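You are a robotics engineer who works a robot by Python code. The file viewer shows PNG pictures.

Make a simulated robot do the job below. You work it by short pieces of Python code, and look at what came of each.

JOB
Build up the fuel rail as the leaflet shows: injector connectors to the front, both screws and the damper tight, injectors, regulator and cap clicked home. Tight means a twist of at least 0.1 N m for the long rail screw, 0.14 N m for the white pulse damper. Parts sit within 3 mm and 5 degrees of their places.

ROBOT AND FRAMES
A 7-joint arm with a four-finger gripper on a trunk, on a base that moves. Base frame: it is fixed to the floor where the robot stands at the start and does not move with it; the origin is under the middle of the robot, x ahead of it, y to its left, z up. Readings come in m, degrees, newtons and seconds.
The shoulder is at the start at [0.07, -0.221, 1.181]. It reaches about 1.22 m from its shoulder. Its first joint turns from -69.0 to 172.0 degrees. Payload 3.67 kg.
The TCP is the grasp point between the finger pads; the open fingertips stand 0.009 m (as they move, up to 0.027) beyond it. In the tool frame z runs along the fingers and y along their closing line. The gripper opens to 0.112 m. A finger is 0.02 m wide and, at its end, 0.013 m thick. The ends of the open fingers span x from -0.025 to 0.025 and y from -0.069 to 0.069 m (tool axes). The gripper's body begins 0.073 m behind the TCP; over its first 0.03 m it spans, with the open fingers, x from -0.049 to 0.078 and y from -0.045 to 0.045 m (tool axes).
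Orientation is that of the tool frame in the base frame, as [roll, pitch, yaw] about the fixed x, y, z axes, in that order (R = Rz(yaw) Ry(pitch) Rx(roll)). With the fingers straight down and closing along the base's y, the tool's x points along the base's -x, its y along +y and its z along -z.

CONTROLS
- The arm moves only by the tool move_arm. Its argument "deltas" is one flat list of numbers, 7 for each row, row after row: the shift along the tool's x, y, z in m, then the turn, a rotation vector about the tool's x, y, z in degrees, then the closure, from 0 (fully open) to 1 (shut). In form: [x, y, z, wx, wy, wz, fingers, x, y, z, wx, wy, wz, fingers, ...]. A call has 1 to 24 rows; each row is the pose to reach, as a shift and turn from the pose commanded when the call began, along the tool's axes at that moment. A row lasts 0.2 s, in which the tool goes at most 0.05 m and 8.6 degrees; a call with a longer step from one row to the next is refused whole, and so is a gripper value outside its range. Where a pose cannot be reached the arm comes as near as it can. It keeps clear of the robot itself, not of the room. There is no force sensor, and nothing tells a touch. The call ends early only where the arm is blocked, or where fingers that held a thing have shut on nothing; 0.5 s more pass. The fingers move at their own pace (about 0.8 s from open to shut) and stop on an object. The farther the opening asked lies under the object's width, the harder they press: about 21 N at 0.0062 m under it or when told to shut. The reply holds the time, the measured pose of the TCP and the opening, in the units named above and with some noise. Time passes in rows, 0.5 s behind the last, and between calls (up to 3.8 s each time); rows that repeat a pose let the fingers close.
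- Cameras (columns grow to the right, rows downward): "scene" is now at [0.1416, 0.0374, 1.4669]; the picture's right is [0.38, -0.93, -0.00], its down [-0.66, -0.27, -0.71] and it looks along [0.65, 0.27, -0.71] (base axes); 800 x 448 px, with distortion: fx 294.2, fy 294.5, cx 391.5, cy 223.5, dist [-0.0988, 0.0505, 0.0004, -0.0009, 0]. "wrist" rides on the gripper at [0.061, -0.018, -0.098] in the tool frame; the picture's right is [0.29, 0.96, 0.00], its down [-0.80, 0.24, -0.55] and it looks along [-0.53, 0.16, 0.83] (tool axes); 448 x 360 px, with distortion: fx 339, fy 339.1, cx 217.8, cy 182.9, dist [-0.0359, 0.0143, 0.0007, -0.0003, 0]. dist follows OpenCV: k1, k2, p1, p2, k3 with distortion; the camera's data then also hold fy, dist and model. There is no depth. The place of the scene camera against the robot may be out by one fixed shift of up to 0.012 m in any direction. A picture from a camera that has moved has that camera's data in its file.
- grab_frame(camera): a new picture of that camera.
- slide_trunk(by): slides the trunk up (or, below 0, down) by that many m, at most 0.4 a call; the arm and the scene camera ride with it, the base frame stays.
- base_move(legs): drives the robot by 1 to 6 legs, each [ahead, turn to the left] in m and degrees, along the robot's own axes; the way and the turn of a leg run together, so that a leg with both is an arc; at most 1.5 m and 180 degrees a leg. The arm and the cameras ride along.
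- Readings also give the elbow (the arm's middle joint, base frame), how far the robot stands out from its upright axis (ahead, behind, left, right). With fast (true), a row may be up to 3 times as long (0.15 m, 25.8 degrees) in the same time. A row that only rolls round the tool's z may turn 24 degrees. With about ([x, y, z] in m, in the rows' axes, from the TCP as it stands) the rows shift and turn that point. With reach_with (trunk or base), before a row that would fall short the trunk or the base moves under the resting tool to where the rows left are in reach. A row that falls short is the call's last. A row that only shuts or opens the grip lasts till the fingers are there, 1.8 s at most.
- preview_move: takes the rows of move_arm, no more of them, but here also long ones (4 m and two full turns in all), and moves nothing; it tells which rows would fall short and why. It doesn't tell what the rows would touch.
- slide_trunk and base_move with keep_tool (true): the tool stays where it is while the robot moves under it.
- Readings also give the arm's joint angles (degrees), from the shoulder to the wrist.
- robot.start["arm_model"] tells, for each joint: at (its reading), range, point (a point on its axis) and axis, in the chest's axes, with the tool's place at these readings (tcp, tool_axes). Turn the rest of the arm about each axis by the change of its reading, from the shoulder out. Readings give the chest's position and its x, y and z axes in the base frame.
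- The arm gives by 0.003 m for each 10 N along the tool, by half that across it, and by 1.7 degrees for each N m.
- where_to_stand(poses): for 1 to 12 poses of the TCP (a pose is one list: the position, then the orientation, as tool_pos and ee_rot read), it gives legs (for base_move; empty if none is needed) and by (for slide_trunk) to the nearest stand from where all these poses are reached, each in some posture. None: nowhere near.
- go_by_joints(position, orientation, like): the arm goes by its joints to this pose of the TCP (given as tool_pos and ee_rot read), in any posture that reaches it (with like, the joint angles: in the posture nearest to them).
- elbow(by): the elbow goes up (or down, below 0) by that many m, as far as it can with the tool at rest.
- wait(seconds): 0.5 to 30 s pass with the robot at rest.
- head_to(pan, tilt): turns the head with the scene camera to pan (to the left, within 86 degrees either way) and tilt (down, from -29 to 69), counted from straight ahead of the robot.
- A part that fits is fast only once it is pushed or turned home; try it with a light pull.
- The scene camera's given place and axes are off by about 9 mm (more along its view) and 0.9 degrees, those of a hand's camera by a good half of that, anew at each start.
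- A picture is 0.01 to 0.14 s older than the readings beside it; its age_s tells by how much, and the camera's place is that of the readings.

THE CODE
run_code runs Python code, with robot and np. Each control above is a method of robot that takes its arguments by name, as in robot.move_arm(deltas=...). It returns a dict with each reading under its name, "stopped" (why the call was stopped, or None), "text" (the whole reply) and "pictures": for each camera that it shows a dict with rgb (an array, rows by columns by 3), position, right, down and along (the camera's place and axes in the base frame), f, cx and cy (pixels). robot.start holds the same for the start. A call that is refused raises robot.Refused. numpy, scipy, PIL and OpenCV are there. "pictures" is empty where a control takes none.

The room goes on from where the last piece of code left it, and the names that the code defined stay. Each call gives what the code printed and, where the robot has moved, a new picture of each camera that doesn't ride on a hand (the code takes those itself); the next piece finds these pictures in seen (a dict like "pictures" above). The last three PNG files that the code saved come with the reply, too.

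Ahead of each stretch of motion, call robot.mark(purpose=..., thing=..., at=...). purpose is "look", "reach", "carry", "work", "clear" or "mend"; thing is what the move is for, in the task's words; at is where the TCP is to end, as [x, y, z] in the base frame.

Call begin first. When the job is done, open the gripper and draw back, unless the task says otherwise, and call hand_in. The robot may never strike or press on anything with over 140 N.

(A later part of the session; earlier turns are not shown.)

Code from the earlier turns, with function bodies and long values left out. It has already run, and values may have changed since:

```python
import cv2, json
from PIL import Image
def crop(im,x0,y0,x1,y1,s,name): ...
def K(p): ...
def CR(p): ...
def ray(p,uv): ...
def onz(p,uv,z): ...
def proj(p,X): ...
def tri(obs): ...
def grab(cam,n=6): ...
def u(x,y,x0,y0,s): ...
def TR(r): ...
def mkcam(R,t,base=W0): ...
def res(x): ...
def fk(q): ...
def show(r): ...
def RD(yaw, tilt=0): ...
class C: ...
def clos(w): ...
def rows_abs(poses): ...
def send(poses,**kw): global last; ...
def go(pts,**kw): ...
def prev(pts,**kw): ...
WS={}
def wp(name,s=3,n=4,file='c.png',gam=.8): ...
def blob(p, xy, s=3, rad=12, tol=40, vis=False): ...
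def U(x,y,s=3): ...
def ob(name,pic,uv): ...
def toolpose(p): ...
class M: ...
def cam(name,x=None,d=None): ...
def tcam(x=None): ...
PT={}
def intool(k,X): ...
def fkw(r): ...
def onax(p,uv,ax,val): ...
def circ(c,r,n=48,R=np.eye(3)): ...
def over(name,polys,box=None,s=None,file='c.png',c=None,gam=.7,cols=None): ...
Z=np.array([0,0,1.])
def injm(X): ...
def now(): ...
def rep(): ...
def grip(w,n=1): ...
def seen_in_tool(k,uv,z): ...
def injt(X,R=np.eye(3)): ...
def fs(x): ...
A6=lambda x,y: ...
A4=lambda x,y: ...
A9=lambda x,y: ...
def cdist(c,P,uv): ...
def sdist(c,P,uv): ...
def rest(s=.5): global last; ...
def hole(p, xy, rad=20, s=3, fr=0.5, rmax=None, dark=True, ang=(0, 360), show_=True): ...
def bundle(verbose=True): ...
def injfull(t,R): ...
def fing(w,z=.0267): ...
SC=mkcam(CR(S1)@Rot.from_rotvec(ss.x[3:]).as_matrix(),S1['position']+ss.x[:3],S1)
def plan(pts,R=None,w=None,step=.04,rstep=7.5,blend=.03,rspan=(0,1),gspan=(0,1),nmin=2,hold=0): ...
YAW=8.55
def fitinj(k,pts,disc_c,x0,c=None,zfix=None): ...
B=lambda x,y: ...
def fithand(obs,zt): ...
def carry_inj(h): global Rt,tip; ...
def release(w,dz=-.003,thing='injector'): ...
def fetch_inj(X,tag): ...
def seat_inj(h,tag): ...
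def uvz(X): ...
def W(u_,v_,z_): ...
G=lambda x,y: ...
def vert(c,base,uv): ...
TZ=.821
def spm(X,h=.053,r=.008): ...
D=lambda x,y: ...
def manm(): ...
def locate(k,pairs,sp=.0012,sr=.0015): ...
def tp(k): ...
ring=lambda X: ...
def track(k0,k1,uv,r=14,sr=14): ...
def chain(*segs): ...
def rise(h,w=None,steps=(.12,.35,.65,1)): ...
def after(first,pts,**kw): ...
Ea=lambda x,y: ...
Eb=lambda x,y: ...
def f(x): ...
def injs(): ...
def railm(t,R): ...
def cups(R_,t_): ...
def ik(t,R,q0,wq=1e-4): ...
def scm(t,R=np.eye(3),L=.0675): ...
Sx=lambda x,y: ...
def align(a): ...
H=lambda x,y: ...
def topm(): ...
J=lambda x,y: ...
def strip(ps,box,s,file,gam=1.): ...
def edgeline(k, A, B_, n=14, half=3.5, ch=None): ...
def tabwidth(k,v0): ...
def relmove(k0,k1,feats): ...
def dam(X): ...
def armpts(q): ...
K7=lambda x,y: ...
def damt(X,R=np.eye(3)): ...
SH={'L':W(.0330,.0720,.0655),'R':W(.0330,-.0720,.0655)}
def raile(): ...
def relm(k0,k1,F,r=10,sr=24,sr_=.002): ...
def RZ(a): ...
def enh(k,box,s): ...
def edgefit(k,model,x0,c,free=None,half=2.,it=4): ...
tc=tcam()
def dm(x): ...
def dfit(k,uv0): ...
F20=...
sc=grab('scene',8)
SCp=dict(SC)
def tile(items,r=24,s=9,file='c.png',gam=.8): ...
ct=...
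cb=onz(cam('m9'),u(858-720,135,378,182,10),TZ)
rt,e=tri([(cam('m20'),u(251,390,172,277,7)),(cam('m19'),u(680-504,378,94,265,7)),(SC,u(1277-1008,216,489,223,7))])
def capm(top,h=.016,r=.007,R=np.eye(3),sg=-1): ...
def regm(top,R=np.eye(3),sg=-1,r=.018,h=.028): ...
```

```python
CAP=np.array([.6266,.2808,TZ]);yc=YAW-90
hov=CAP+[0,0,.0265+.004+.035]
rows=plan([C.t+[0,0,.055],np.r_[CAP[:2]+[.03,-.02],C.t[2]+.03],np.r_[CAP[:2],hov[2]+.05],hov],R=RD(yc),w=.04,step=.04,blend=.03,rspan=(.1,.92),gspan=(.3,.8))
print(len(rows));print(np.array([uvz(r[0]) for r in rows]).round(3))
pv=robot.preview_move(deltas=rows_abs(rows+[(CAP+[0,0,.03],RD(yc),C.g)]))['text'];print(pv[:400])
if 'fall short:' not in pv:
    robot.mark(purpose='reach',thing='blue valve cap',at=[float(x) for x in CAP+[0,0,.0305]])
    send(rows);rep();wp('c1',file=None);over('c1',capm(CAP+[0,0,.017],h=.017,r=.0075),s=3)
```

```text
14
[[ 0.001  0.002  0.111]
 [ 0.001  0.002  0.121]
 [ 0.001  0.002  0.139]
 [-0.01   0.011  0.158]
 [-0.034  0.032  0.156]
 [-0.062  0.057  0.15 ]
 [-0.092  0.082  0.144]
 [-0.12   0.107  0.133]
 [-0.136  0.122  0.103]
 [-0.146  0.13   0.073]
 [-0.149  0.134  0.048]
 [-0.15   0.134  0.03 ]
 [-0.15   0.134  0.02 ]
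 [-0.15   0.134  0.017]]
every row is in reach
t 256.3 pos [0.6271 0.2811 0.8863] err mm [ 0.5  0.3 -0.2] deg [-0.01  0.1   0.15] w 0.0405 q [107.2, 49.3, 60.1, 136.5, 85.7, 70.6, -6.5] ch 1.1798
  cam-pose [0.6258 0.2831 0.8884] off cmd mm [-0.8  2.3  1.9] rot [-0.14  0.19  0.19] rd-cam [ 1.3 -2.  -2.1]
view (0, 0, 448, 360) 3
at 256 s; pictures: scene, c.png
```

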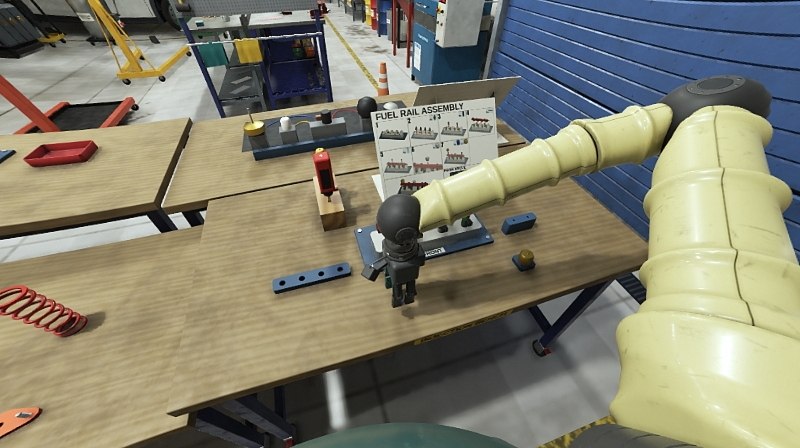

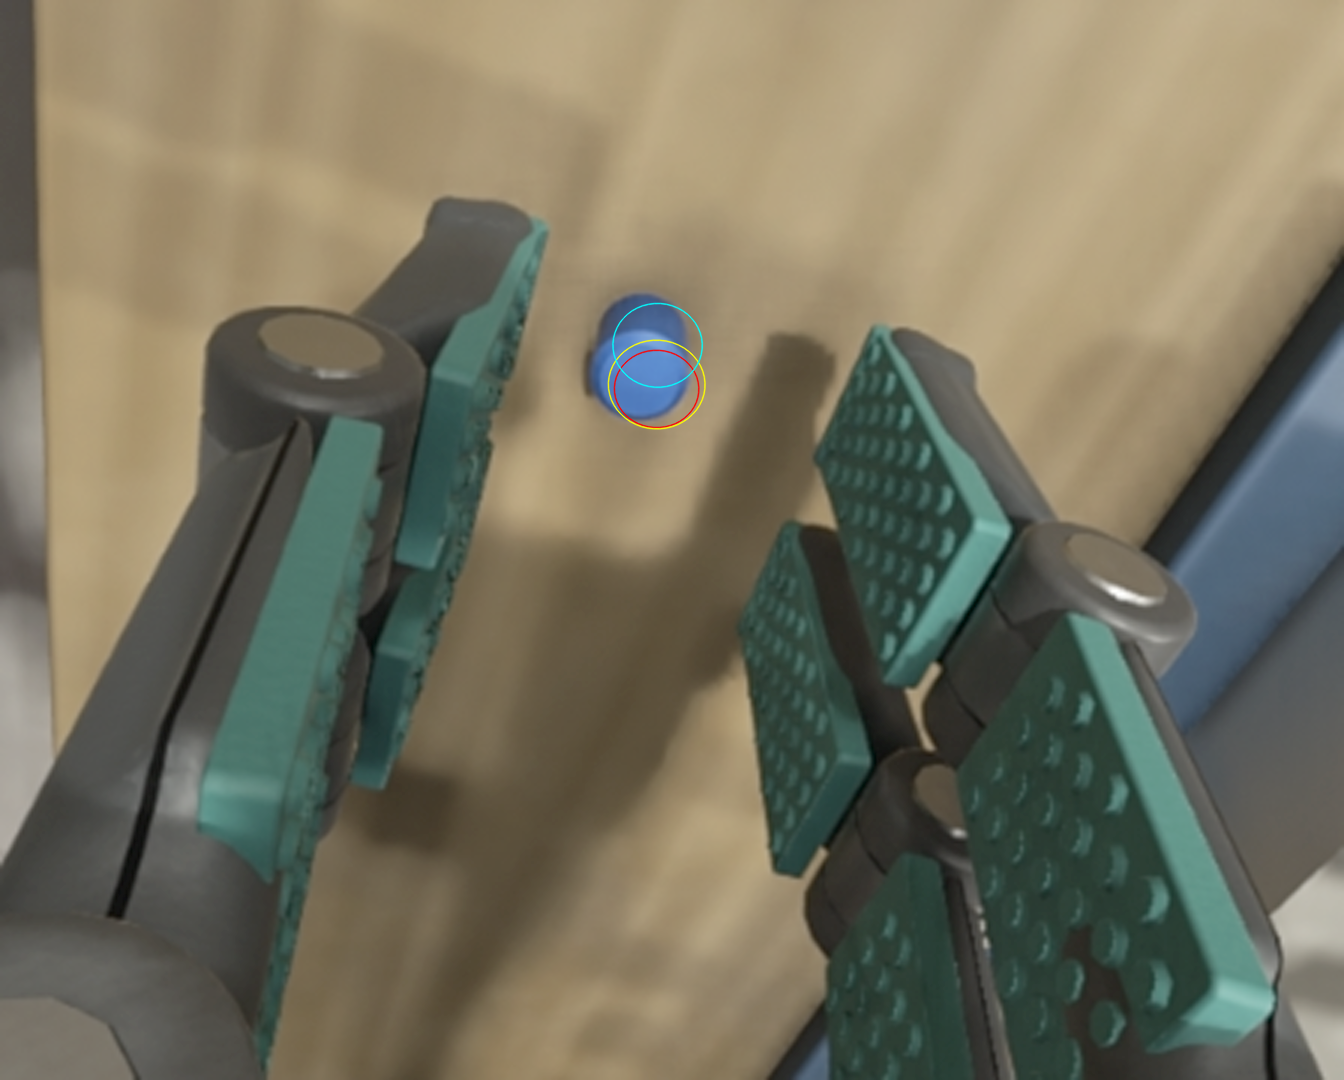

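```python
v=seen_in_tool('c1',U(640,381),TZ+.018);print(v)
d=C.R@np.r_[v[:2],0];tg=np.r_[(C.t+d)[:2],TZ+.0265+.0032];print(d,tg)
go([tg+[0,0,.015],tg],w=.028,step=.012,blend=.01)
rep();wp('c2',file=None)
over('c2',capm(np.array([0,0,.0305-.017]),h=.017,r=.0075,sg=1),c=tc,box=(130,60,320,260))
```

```text
[-0.0012 -0.0022  0.0494]
[-0.002  -0.0015  0.    ] [0.6246 0.2793 0.8507]
t 257.8 pos [0.6243 0.2788 0.8507] err mm [-0.3 -0.5  0. ] deg [0.08 0.11 0.15] w 0.0296 q [104.1, 49.1, 58.4, 136.1, 81.3, 69.0, -5.5] ch 1.18
  cam-pose [0.6244 0.2796 0.852 ] off cmd mm [-0.2  0.3  1.3] rot [0.03 0.18 0.21] rd-cam [-0.1 -0.8 -1.3]
view (130, 60, 320, 260) 5
at 258 s; pictures: scene, c.png
```

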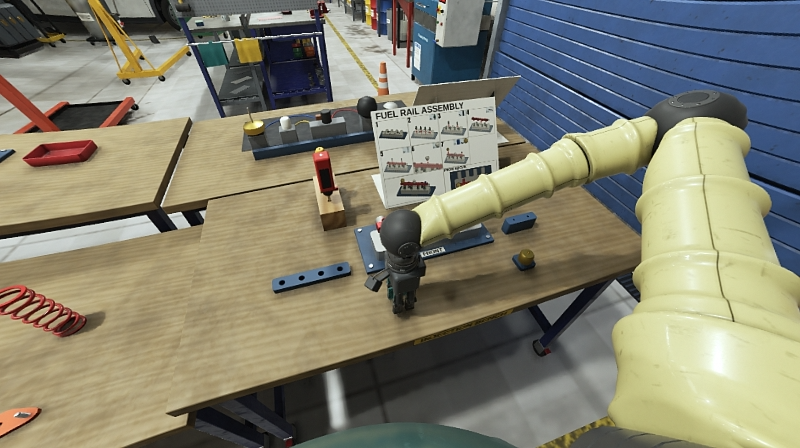

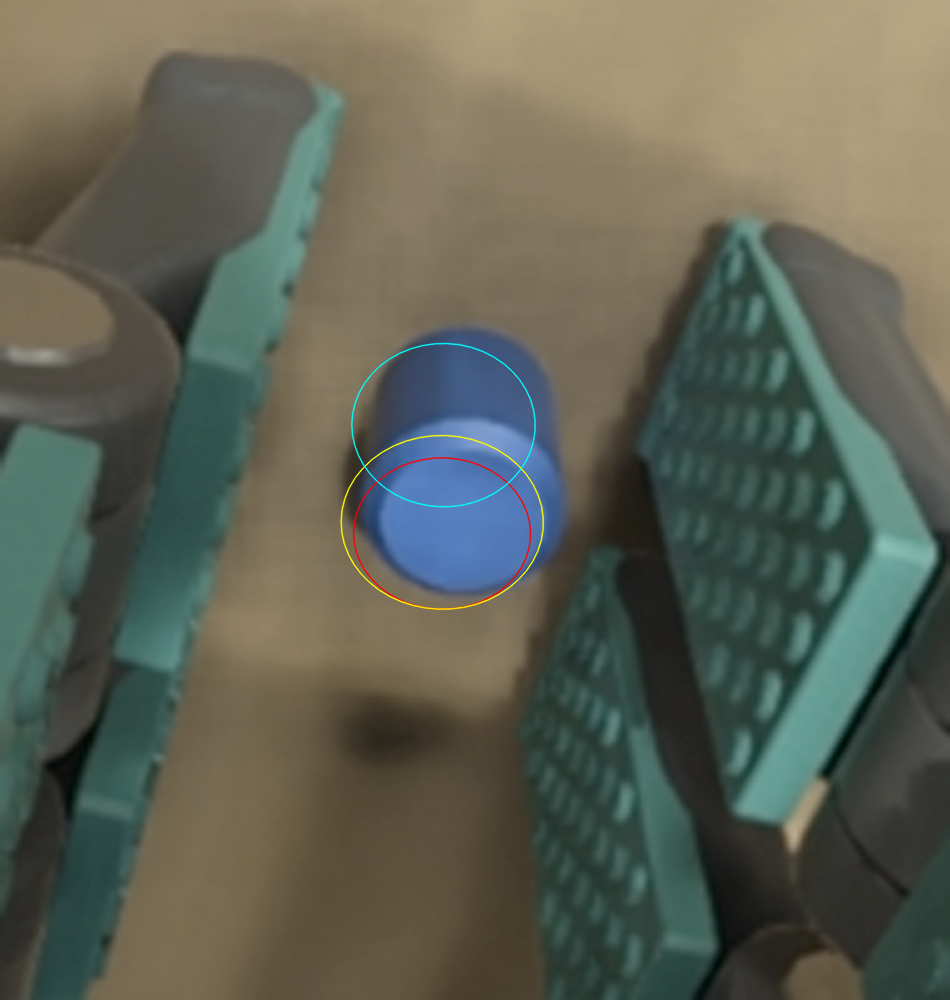

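```python
v=onz(tc,u(463,521,130,60,5),.0135);print(v)
tg=C.t+C.R@np.r_[v[:2],0]
send([(tg,C.R,clos(.021)),(tg,C.R,clos(.016)),(tg,C.R,1.)])
rep();wp('c3',file=None)
over('c3',capm(np.array([0,0,.0305-.017]),h=.017,r=.0075,sg=1),c=tc,box=(130,60,320,260))
```

```text
[0.0016 0.0011 0.0135]
t 258.7 pos [0.6232 0.2818 0.8508] err mm [-2.3  0.8  0.1] deg [0.08 0.11 0.15] w 0.0106 q [104.1, 48.7, 58.5, 135.9, 81.6, 69.0, -5.4] ch 1.1801
  cam-pose [0.6258 0.2817 0.8519] off cmd mm [0.3 0.7 1.2] rot [0.06 0.3  0.01] rd-cam [-2.6  0.1 -1.1]
view (130, 60, 320, 260) 5
at 259 s; pictures: scene, c.png
```

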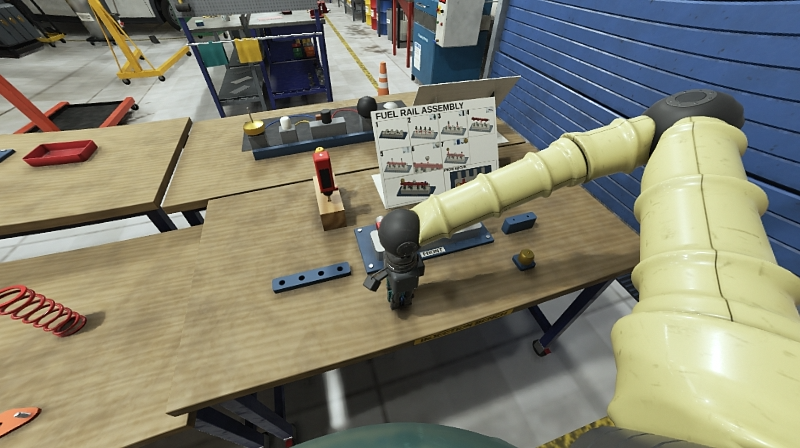

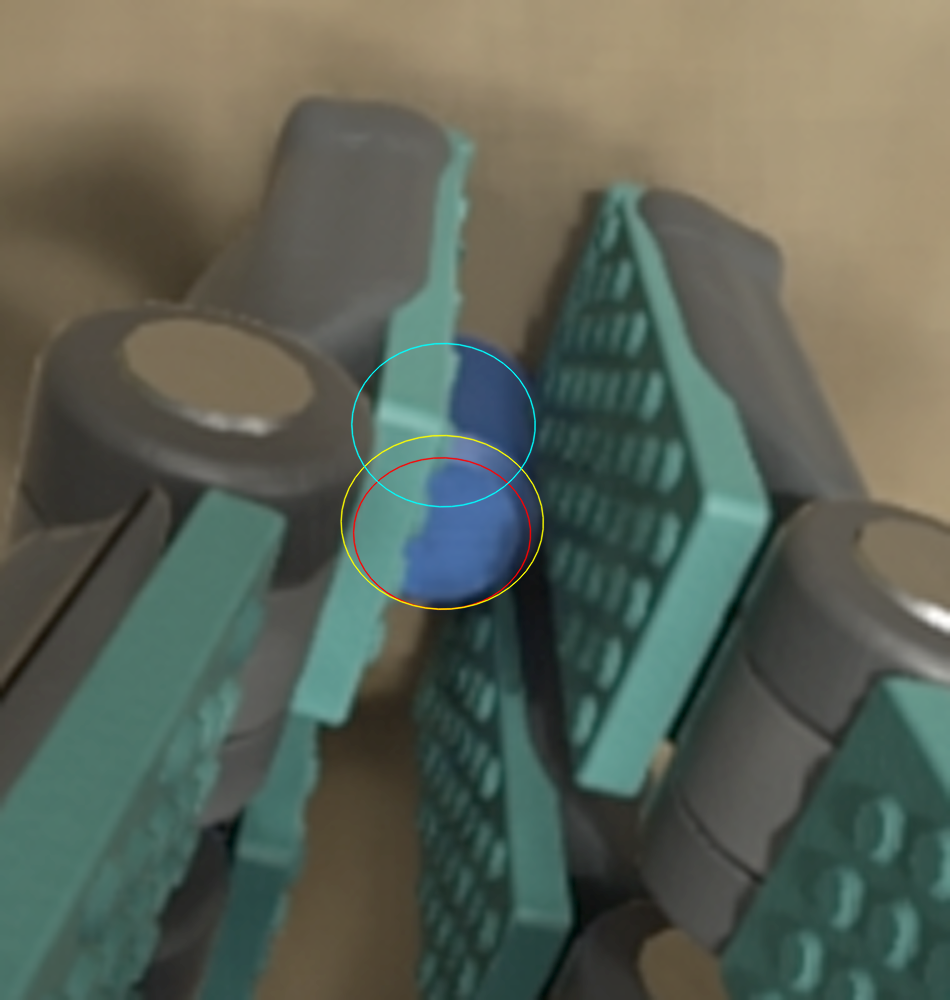

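```python
VS=W(0,-.1218,.0887);cbm=np.array([.0003,-.0003,.031])
hv=W(-.006,-.1238,.0887+.025+.031)+[0,0,-.0012]
rows=plan([C.t+[0,0,.06],W(-.06,-.06,.165),W(-.012,-.122,.165),hv],step=.04,blend=.05)
print(len(rows));print(np.array([uvz(r[0]) for r in rows]).round(3))
pv=robot.preview_move(deltas=rows_abs(rows))['text'];print(pv[:400])
if 'fall short:' not in pv:
    robot.mark(purpose='carry',thing='blue valve cap',at=[float(x) for x in VS+[0,0,.031-.011]])
    send(rows);rep();wp('c4',file=None);over('c4',topm()+raile(),s=3)
```

```text
17
[[-0.151  0.134 -0.017]
 [-0.151  0.134 -0.009]
 [-0.151  0.134  0.005]
 [-0.15   0.132  0.026]
 [-0.143  0.118  0.047]
 [-0.132  0.095  0.066]
 [-0.119  0.067  0.084]
 [-0.105  0.037  0.103]
 [-0.091  0.006  0.123]
 [-0.077 -0.024  0.142]
 [-0.062 -0.053  0.157]
 [-0.045 -0.079  0.164]
 [-0.029 -0.1    0.165]
 [-0.016 -0.116  0.162]
 [-0.009 -0.123  0.153]
 [-0.007 -0.124  0.146]
 [-0.006 -0.124  0.143]]
every row is in reach
t 262.6 pos [0.8055 0.0458 1.0145] err mm [-1.4 -1.5  1.2] deg [0.08 0.11 0.05] w 0.0106 q [119.4, 69.2, 61.5, 114.0, 99.0, 85.3, -49.7] ch 1.1808
  cam-pose [0.8077 0.0478 1.0163] off cmd mm [0.8 0.5 3. ] rot [0.09 0.28 0.12] rd-cam [-2.2 -2.  -1.8]
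view (0, 0, 448, 360) 3
at 263 s; pictures: scene, c.png
```

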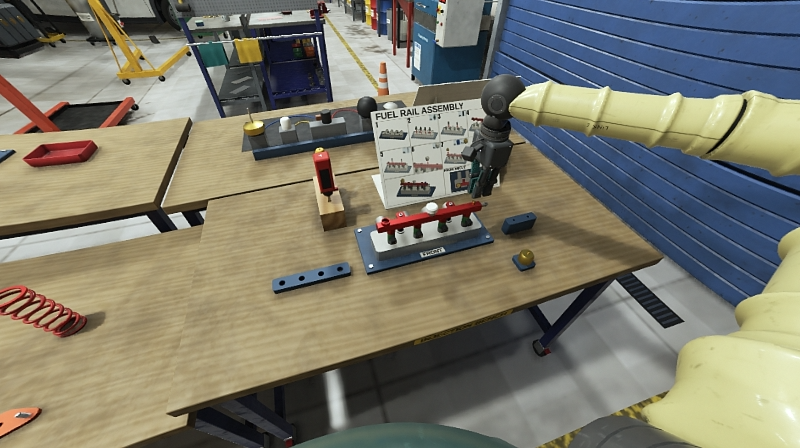

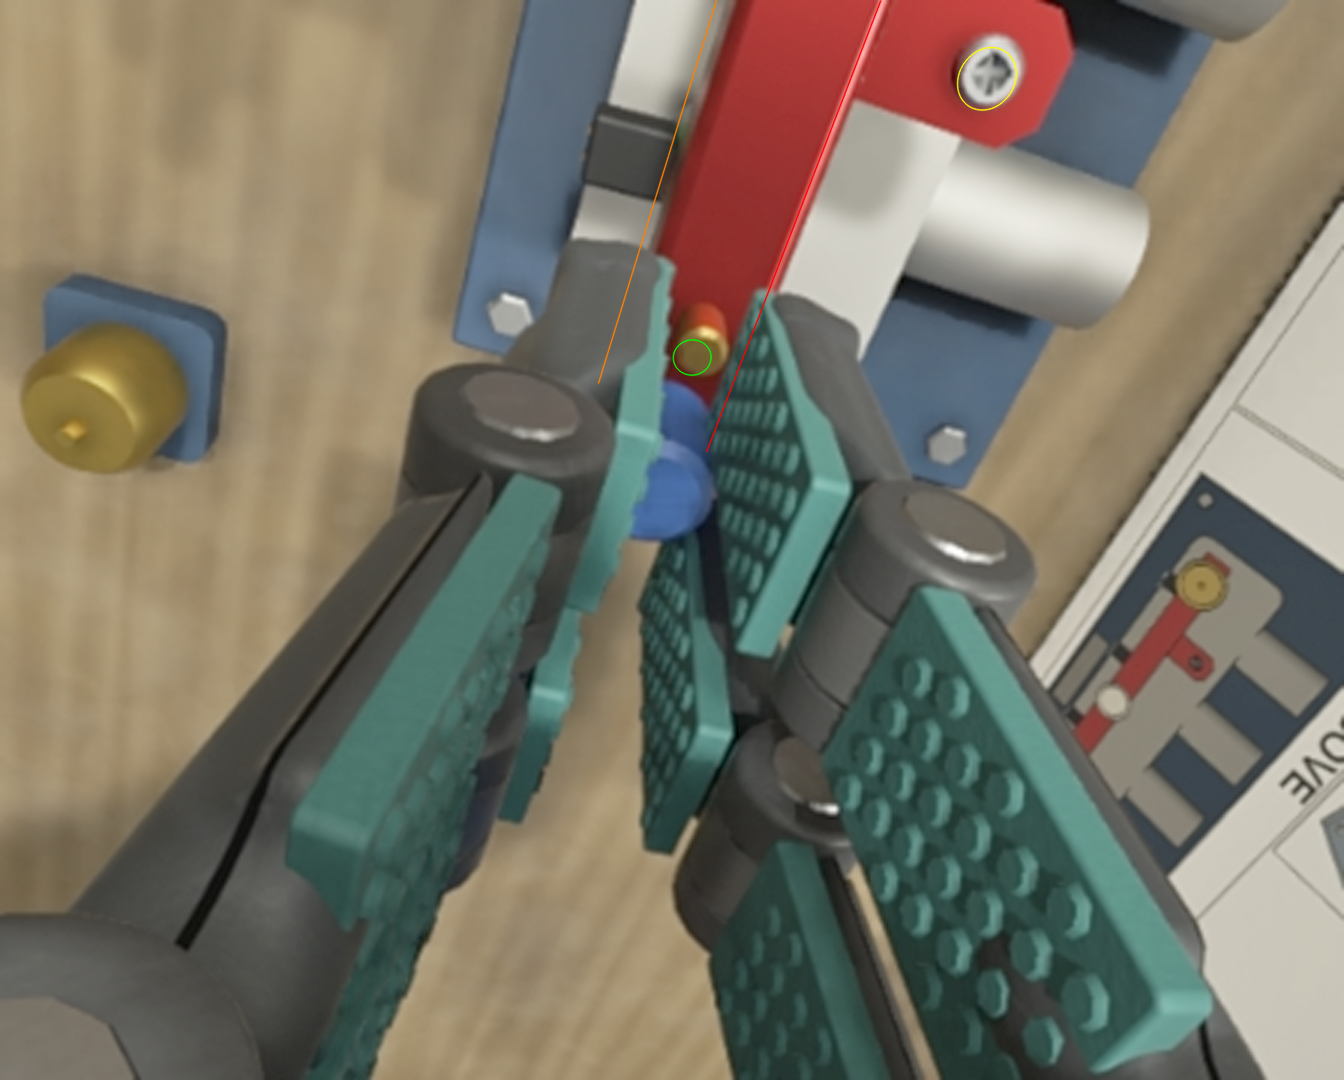

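```python
tile([('c4',U(700,345)),('c4',U(990,72)),('c4',U(510,314)),('c4',U(946,444))],r=18,s=10,file='d.png')
over('c4',capm(np.array([.0003,-.0003,.014]),h=.017,r=.0075,sg=1),c=tc,box=(190,95,260,190),s=11)
```

```text
c4 215 97
c4 312 6
c4 152 86
c4 297 130
view (190, 95, 260, 190) 11
at 263 s; pictures: d.png, c.png
```

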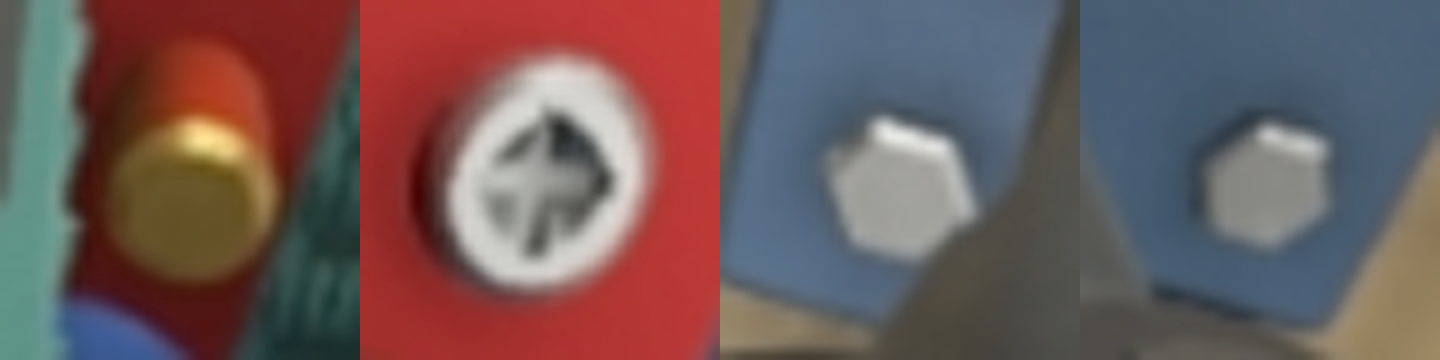

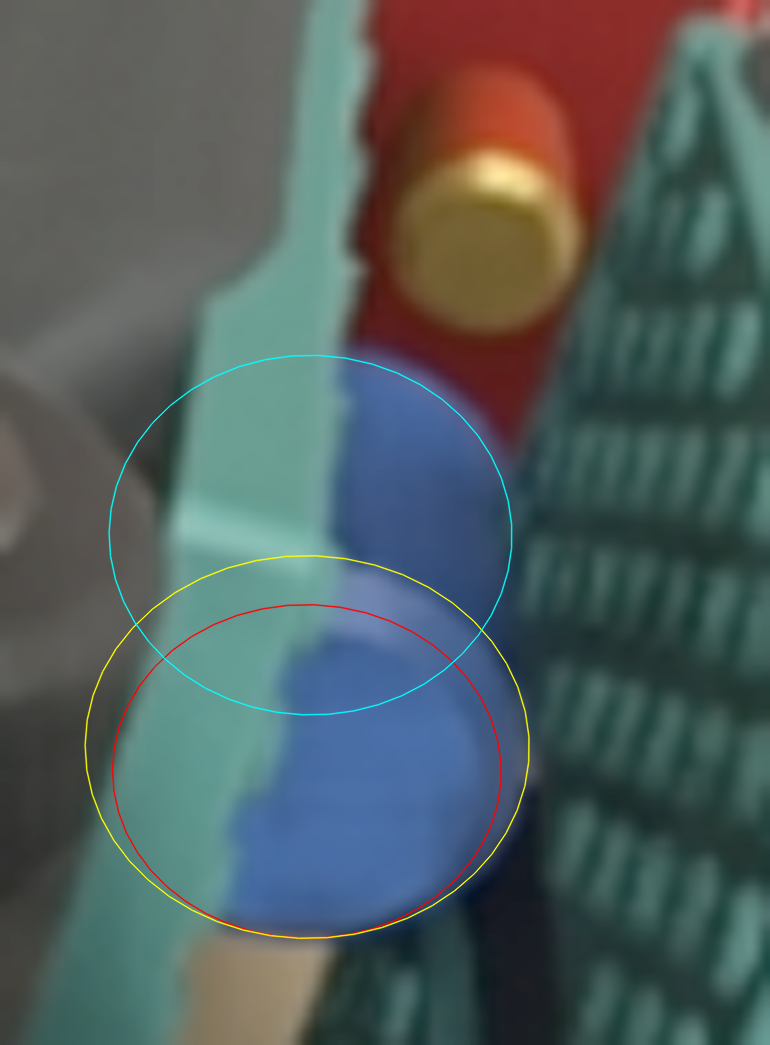

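```python
uS=u(190,216,215,97,10);uH=u(549-360,170,312,6,10);uF=u(896-720,200,152,86,10);uB=u(1266-1080,195,297,130,10)
bFR=PT['boltFL']+PT['boltBR']-PT['boltBL']
M.d.pop('c4',None);print('raw',(seen_in_tool('c4',uS,VS[2])*1e3).round(1))
R1,t1=locate('c4',[(VS,uS),(SH['R'],uH),(bFR,uF),(PT['boltBR'],uB)])
v=seen_in_tool('c4',uS,VS[2]);print((v*1e3).round(1),t1-C.t)
cbm=np.array([.0002,-.0001,.031]);print(uvz(t1+R1@cbm),uvz(onz(cam('c4'),uS,VS[2])))
```

```text
raw [ 2.2  6.8 57.8]
locate c4 [-0.5 -1.5 -0.9] [ 0.06 -0.08 -0.1 ] [-1.1 -0.8  0.8  1.   0.2 -0.1  0.1 -0.2]
[ 2.5  6.6 56.9] [ 0.0003 -0.0009  0.0021]
[-0.006  -0.1245  0.1146] [ 0.0006 -0.122   0.0887]
at 263 s; pictures: none, as the robot has not moved
```

```python
VS2=onz(cam('c4'),uS,VS[2])
d=VS2+[0,0,.003]-(t1+R1@cbm);tg=C.t+d;print(d)
go([tg+[0,0,.008],tg],step=.008,blend=.008)
rep();wp('c5',file='c.png')
Fc=[(uH,.9353),(uB,.8367),(U(72,432),.869),(U(995,147),.931),(U(1070,50),.931),(U(605,105),.905),(U(590,183),.905),(U(225,320),.83),(U(1203,480),.83)]
R1,t1=relm('c4','c5',Fc[:4]+Fc[5:],r=9,sr_=.003);print(((t1+R1@cbm-VS2)*1e3).round(1))
```

```text
[ 0.0062  0.0034 -0.0229]
t 264.3 pos [0.8136 0.0502 0.9912] err mm [ 0.4 -0.4  0.8] deg [0.08 0.11 0.05] w 0.0106 q [117.7, 68.3, 60.4, 113.3, 97.8, 82.9, -49.6] ch 1.1808
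  cam-pose [0.813  0.0502 0.9912] off cmd mm [-0.1 -0.4  0.8] rot [0.11 0.26 0.07] rd-cam [ 0.6 -0.   0. ]
moved mm [  5.9   3.7 -23. ] cmd [  6.2   3.4 -22.9] rot [ 0.25 -0.    0.19] res [ 1.6 -0.1  0.   0.5  0.5  0.4 -0.   0.4 -0.4  0.  -0.2 -0.8  0.  -0.4 -0.2 -0.1]
[-0.3  0.4  2.9]
at 264 s; pictures: scene, c.png
```

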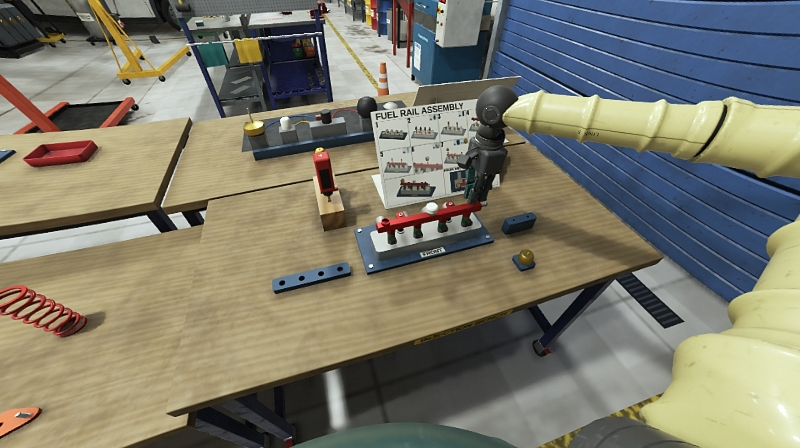

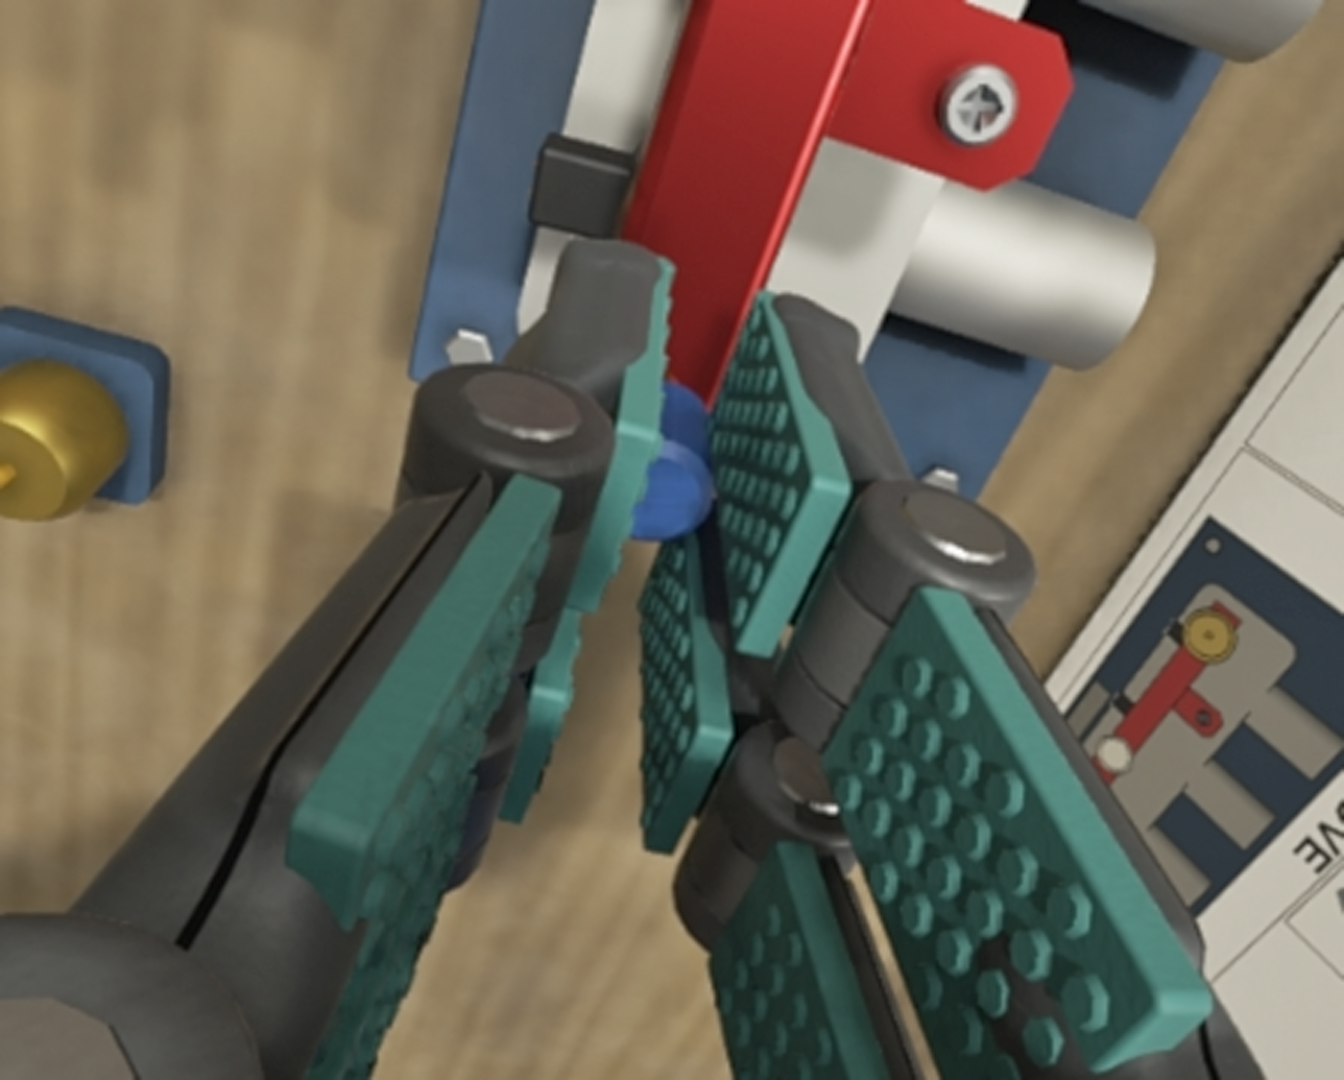

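```python
Tc=C.t+[.0002,-.0003,0]
go([Tc+[0,0,-.008]],step=.004)
rep();wp('c6',file='c.png')
Fc5=[(U(982,103),.9353),(U(987,190),.931),(U(1072,85),.931),(U(550,135),.905),(U(532,222),.905),(U(165,355),.83),(U(1210,520),.83),(U(412,375),.83),(U(822,137),.931),(U(1210,635),.85)]
R1,t1=relm('c5','c6',Fc5,r=9,sr_=.003);print(((t1+R1@cbm-VS2)*1e3).round(1));track('c5','c6',U(675,480),r=16,sr=8)
```

```text
t 265.3 pos [0.8129 0.0501 0.9823] err mm [-0.5 -0.2 -0.1] deg [-0.13  0.18  0.25] w 0.0106 q [117.2, 68.1, 60.0, 113.3, 97.3, 82.3, -49.5] ch 1.1808
  cam-pose [0.814  0.0524 0.9828] off cmd mm [0.7 2.1 0.4] rot [-0.11  0.34  0.03] rd-cam [-1.1 -2.3 -0.5]
moved mm [ 0.1 -0.2 -8.1] cmd [ 0.2 -0.3 -8. ] rot [-0.25  0.12  0.04] res [ 0.3 -0.  -0.2 -0.   0.2  0.2 -0.2 -0.1  0.1 -0.4  0.4 -0.   0.  -0.1 -0.2  1.3 -0.3  0.2 -0.  -0. ]
[-0.2  0.1 -5.2]
track [-0. -0.] 1.0
at 265 s; pictures: scene, c.png
```

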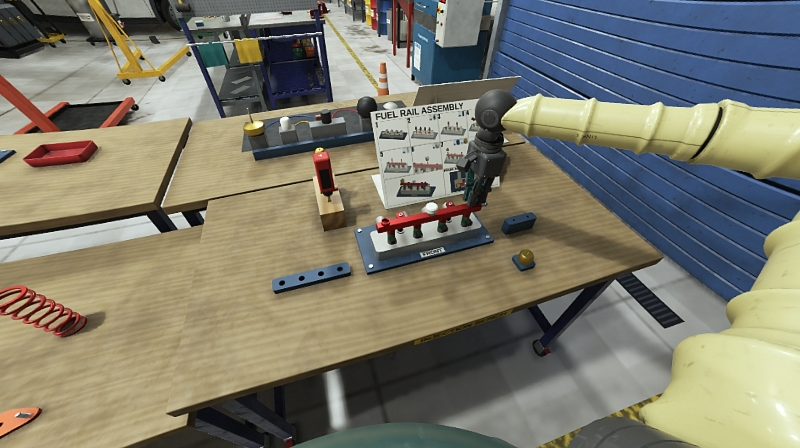

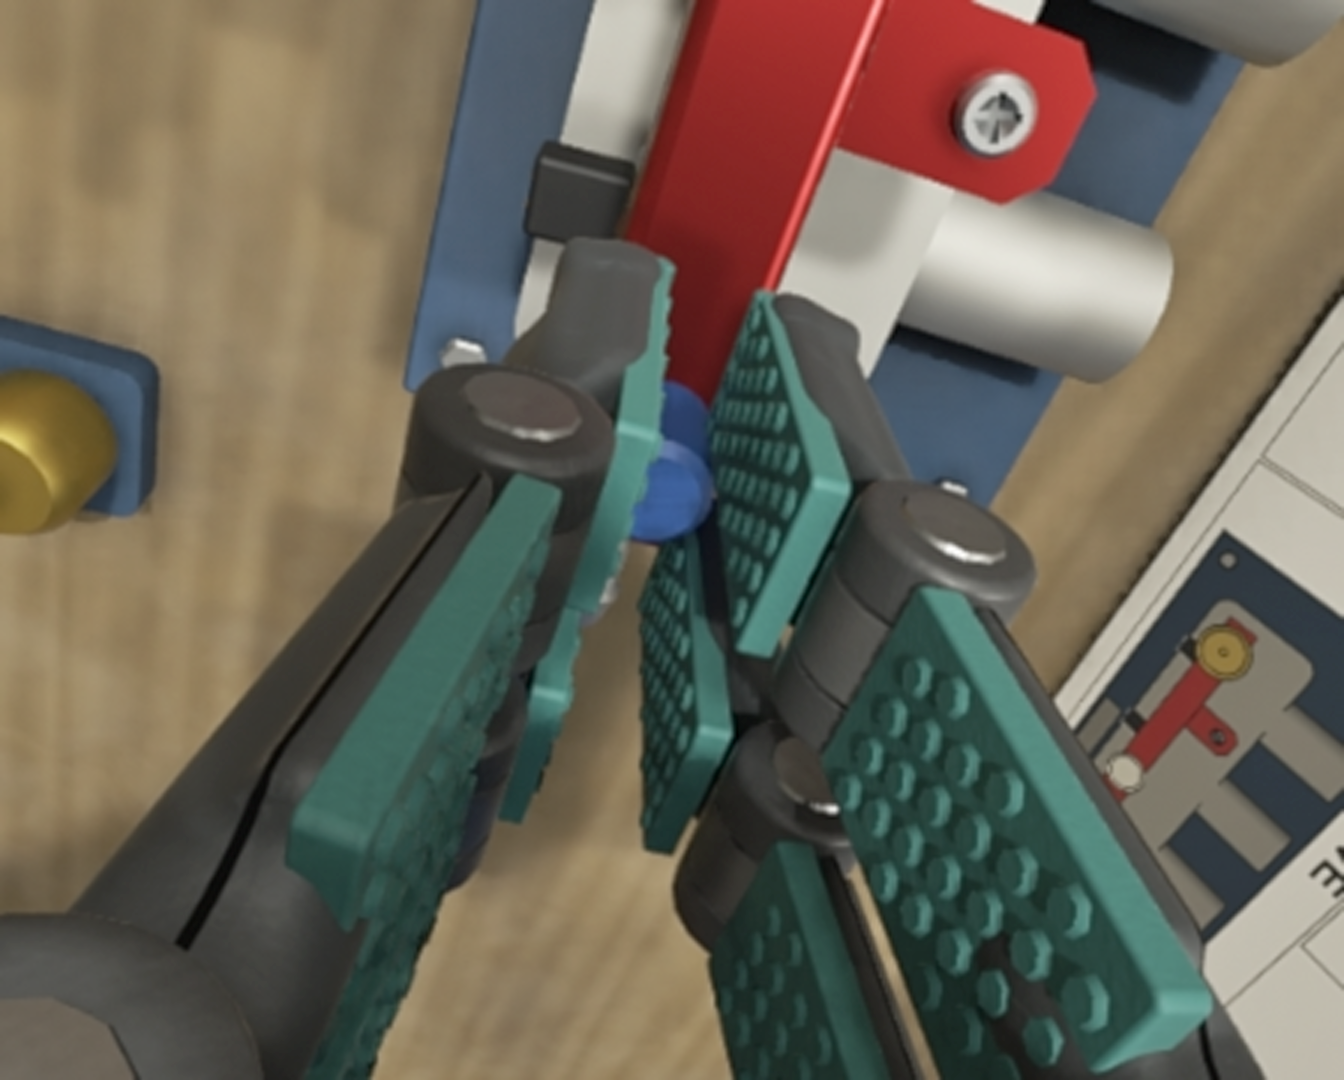

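```python
robot.mark(purpose='work',thing='blue valve cap',at=[float(x) for x in Tc+[0,0,-.015]])
go([Tc+[0,0,-.0205]],step=.004)
rep();wp('c7',file='c.png')
R1,t1=relm('c5','c7',Fc5,r=9,sr_=.003);print(((t1+R1@cbm-VS2)*1e3).round(1));track('c5','c7',U(675,480),r=16,sr=8)
strip(['c6','c7'],(190,100,260,200),8,'d.png',gam=.7)
```

```text
t 266.7 pos [0.8119 0.0503 0.9758] err mm [-1.5 -0.   5.9] deg [-0.1  -0.01  0.15] w 0.0106 q [115.9, 68.5, 60.9, 113.4, 96.6, 82.1, -49.5] ch 1.18
  cam-pose [0.8138 0.05   0.9774] off cmd mm [ 0.5 -0.3  7.5] rot [-0.07  0.14  0.09] rd-cam [-1.9  0.3 -1.6]
moved mm [ -0.2  -0.8 -14.2] cmd [  0.2  -0.3 -20.5] rot [-0.35 -0.02  0.08] res [ 0.2  0.1 -0.2  0.1  0.2 -0.  -0.   0.   0.1 -0.   0.3 -0.1  0.  -0.2 -0.7  1.8 -1.  -0.3 -0.1  0. ]
[ -0.5  -0.6 -11.3]
track [-0.  0.] 1.0
at 267 s; pictures: scene, c.png, d.png
```

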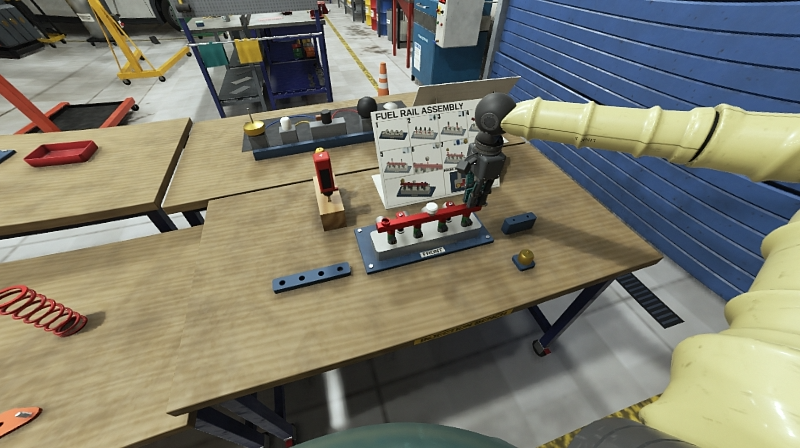

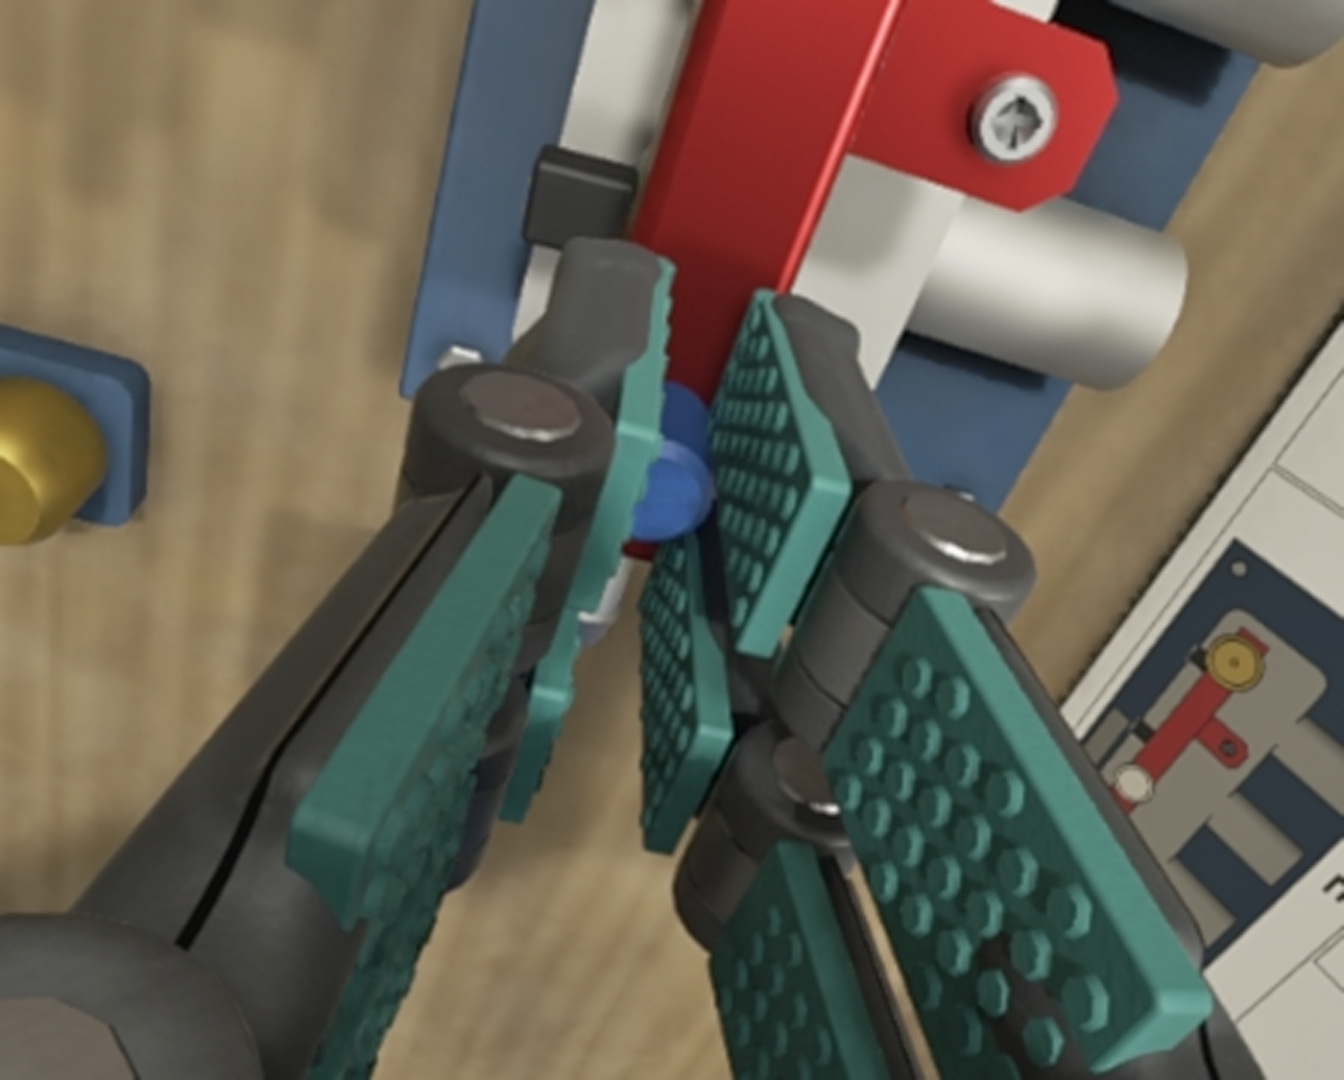

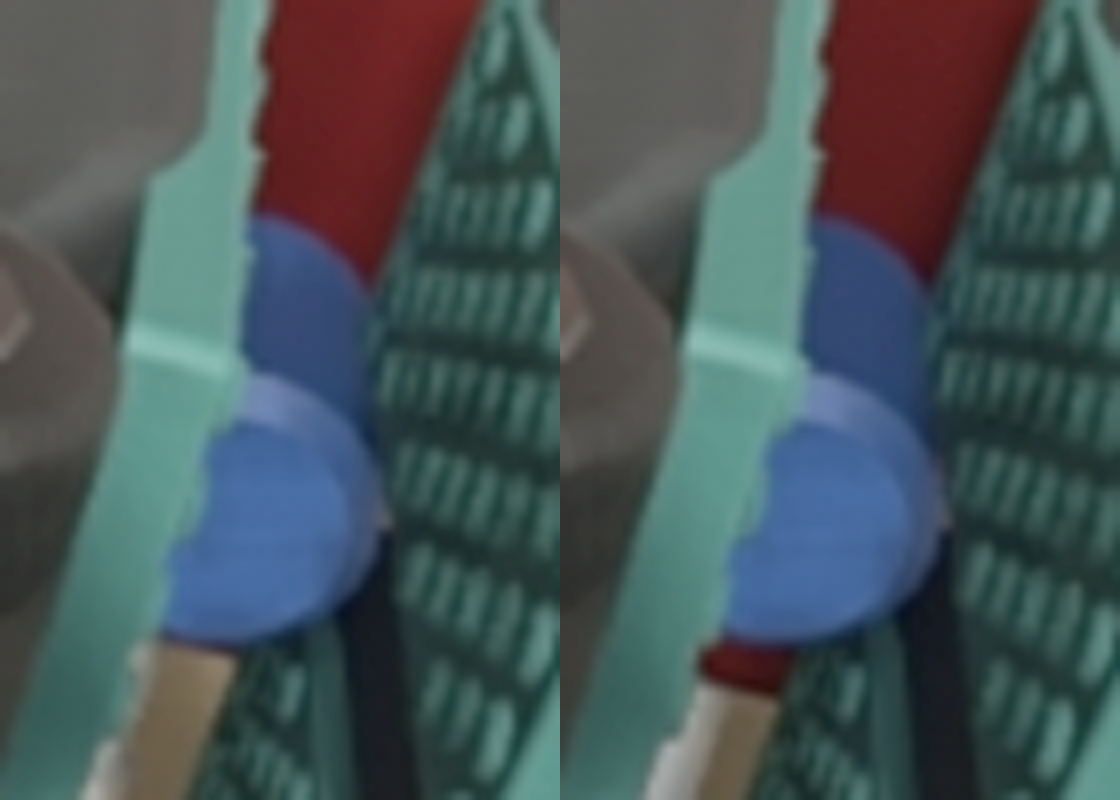

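```python
go([Tc+[0,0,-.0142+.002]],step=.004)
rep();wp('c8',file=None)
Fc7=[(U(1017,120),.9353),(U(1020,210),.931),(U(1117,97),.931),(U(548,147),.905),(U(528,240),.905),(U(145,372),.83),(U(1237,542),.83),(U(402,392),.83),(U(847,157),.931)]
R1,t1=relm('c7','c8',Fc7,r=9,sr_=.003);print(((t1+R1@cbm-VS2)*1e3).round(1));track('c7','c8',U(675,480),r=16,sr=8)
# regulator, from the pictures taken on the way
tile([('c4',U(120,385))],r=40,s=12,file='d.png')
```

```text
t 267.7 pos [0.8121 0.0503 0.9758] err mm [-1.3 -0.  -2.4] deg [0.05 0.31 0.15] w 0.0106 q [116.0, 68.5, 60.9, 113.4, 96.9, 82.2, -49.6] ch 1.1799
  cam-pose [0.8128 0.0505 0.9776] off cmd mm [-0.5  0.1 -0.6] rot [0.09 0.49 0.28] rd-cam [-0.7 -0.2 -1.8]
moved mm [ 0.1 -0.1  0.1] cmd [0.  0.  8.3] rot [0.15 0.26 0.07] res [-0.   0.1  0.4  0.  -0.  -0.1 -0.2 -0.2 -0.1 -0.   0.1 -0.1 -0.1 -0.   0.2  0.6 -0.   0.1]
[ -0.5  -0.6 -11.3]
track [ 0. -0.] 1.0
c4 0 88
at 268 s; pictures: scene, d.png
```

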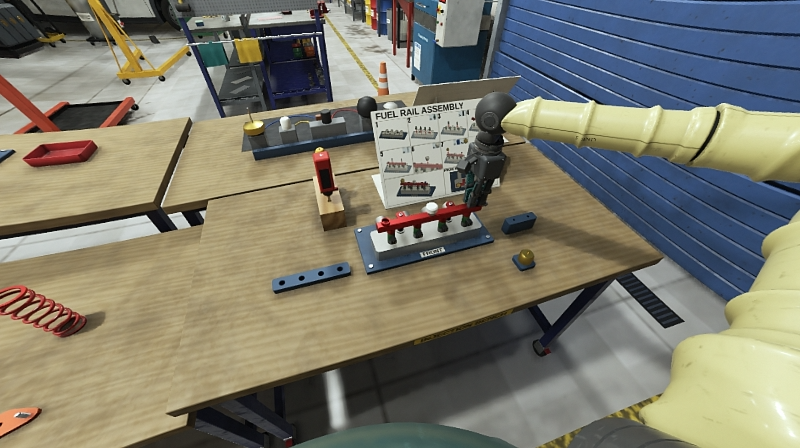

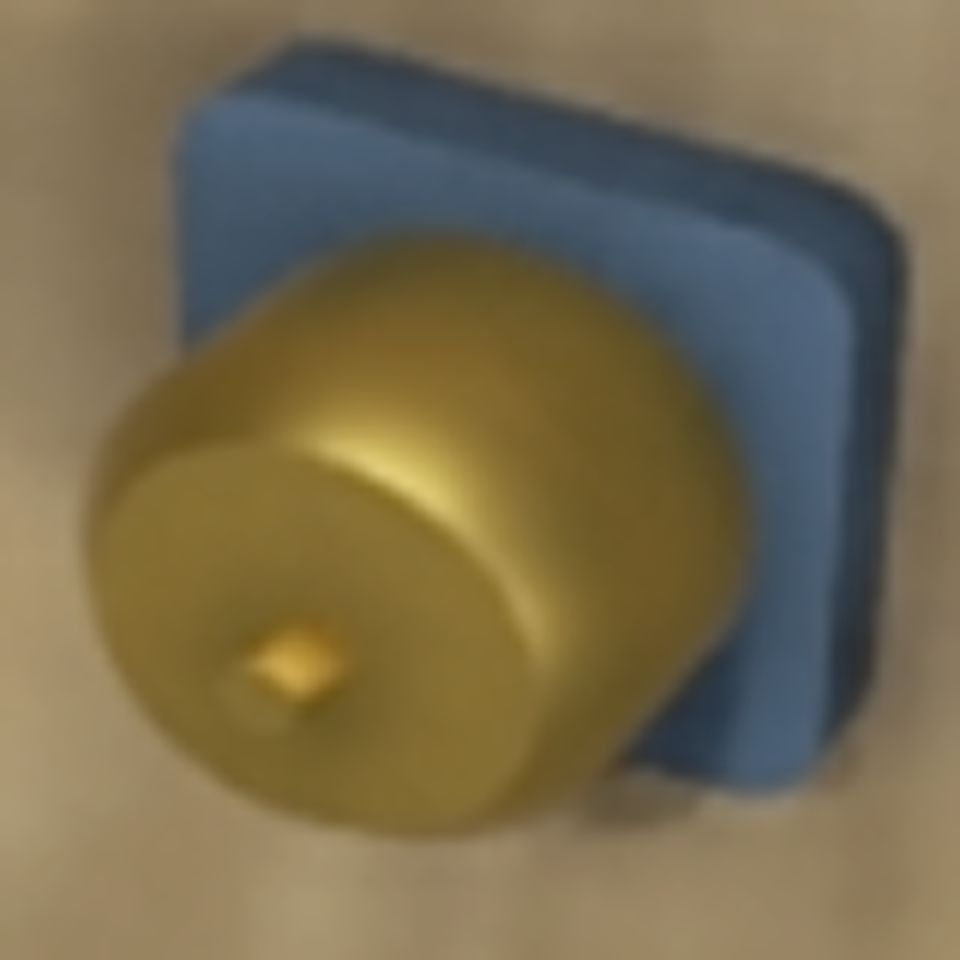

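```python
rt,e=tri([(cam('m20'),u(251,390,172,277,7)),(cam('c4'),u(318,636,0,88,12)),(SC,u(1277-1008,216,489,223,7))]);print(rt,e)
release(.036,dz=-.002,thing='blue valve cap');wp('c9',file='d.png')
hov=rt+[0,0,.045]
rows=plan([C.t+[0,0,.045],np.r_[rt[:2]+[.025,.025],C.t[2]+.02],hov+[0,0,.035],hov],w=.06,step=.04,blend=.03,gspan=(.15,.7))
print(len(rows));print(np.array([uvz(r[0]) for r in rows]).round(3))
pv=robot.preview_move(deltas=rows_abs(rows+[(rt,C.R,C.g)]))['text'];print(pv[:400])
if 'fall short:' not in pv and np.linalg.norm(rt-[.69,-.078,.862])<.008:
    robot.mark(purpose='reach',thing='pressure regulator',at=[float(x) for x in rt+[0,0,.002]])
    send(rows);rep();wp('p1',file=None);over('p1',regm(rt,r=.0185,h=.03),s=3)
```

```text
[ 0.69   -0.0776  0.8604] [array([-0.6, -0.8]), array([ 0.2, -0.4]), array([ 0.4, -0.4])]
t 269.0 pos [0.8121 0.0492 0.9755] err mm [-1.3 -1.1 -0.7] deg [0.2  0.03 0.15] w 0.036 q [116.0, 68.6, 60.8, 113.5, 96.7, 82.0, -49.5] ch 1.1801
12
[[ 0.001 -0.122  0.11 ]
 [ 0.001 -0.122  0.121]
 [-0.002 -0.124  0.141]
 [-0.023 -0.14   0.146]
 [-0.051 -0.161  0.14 ]
 [-0.08  -0.184  0.133]
 [-0.109 -0.206  0.122]
 [-0.127 -0.22   0.096]
 [-0.137 -0.228  0.071]
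 [-0.14  -0.23   0.051]
 [-0.14  -0.23   0.039]
 [-0.14  -0.23   0.036]]
every row is in reach
t 271.9 pos [ 0.6891 -0.0774  0.9057] err mm [-0.9  0.2  0.3] deg [ 0.13 -0.18  0.15] w 0.0601 q [119.3, 91.6, 54.6, 124.1, 85.8, 85.1, -58.7] ch 1.1801
  cam-pose [ 0.6906 -0.0766  0.9059] off cmd mm [0.7 0.9 0.6] rot [ 0.18 -0.    0.14] rd-cam [-1.5 -0.8 -0.2]
view (0, 0, 448, 360) 3
at 272 s; pictures: scene, d.png, c.png
```

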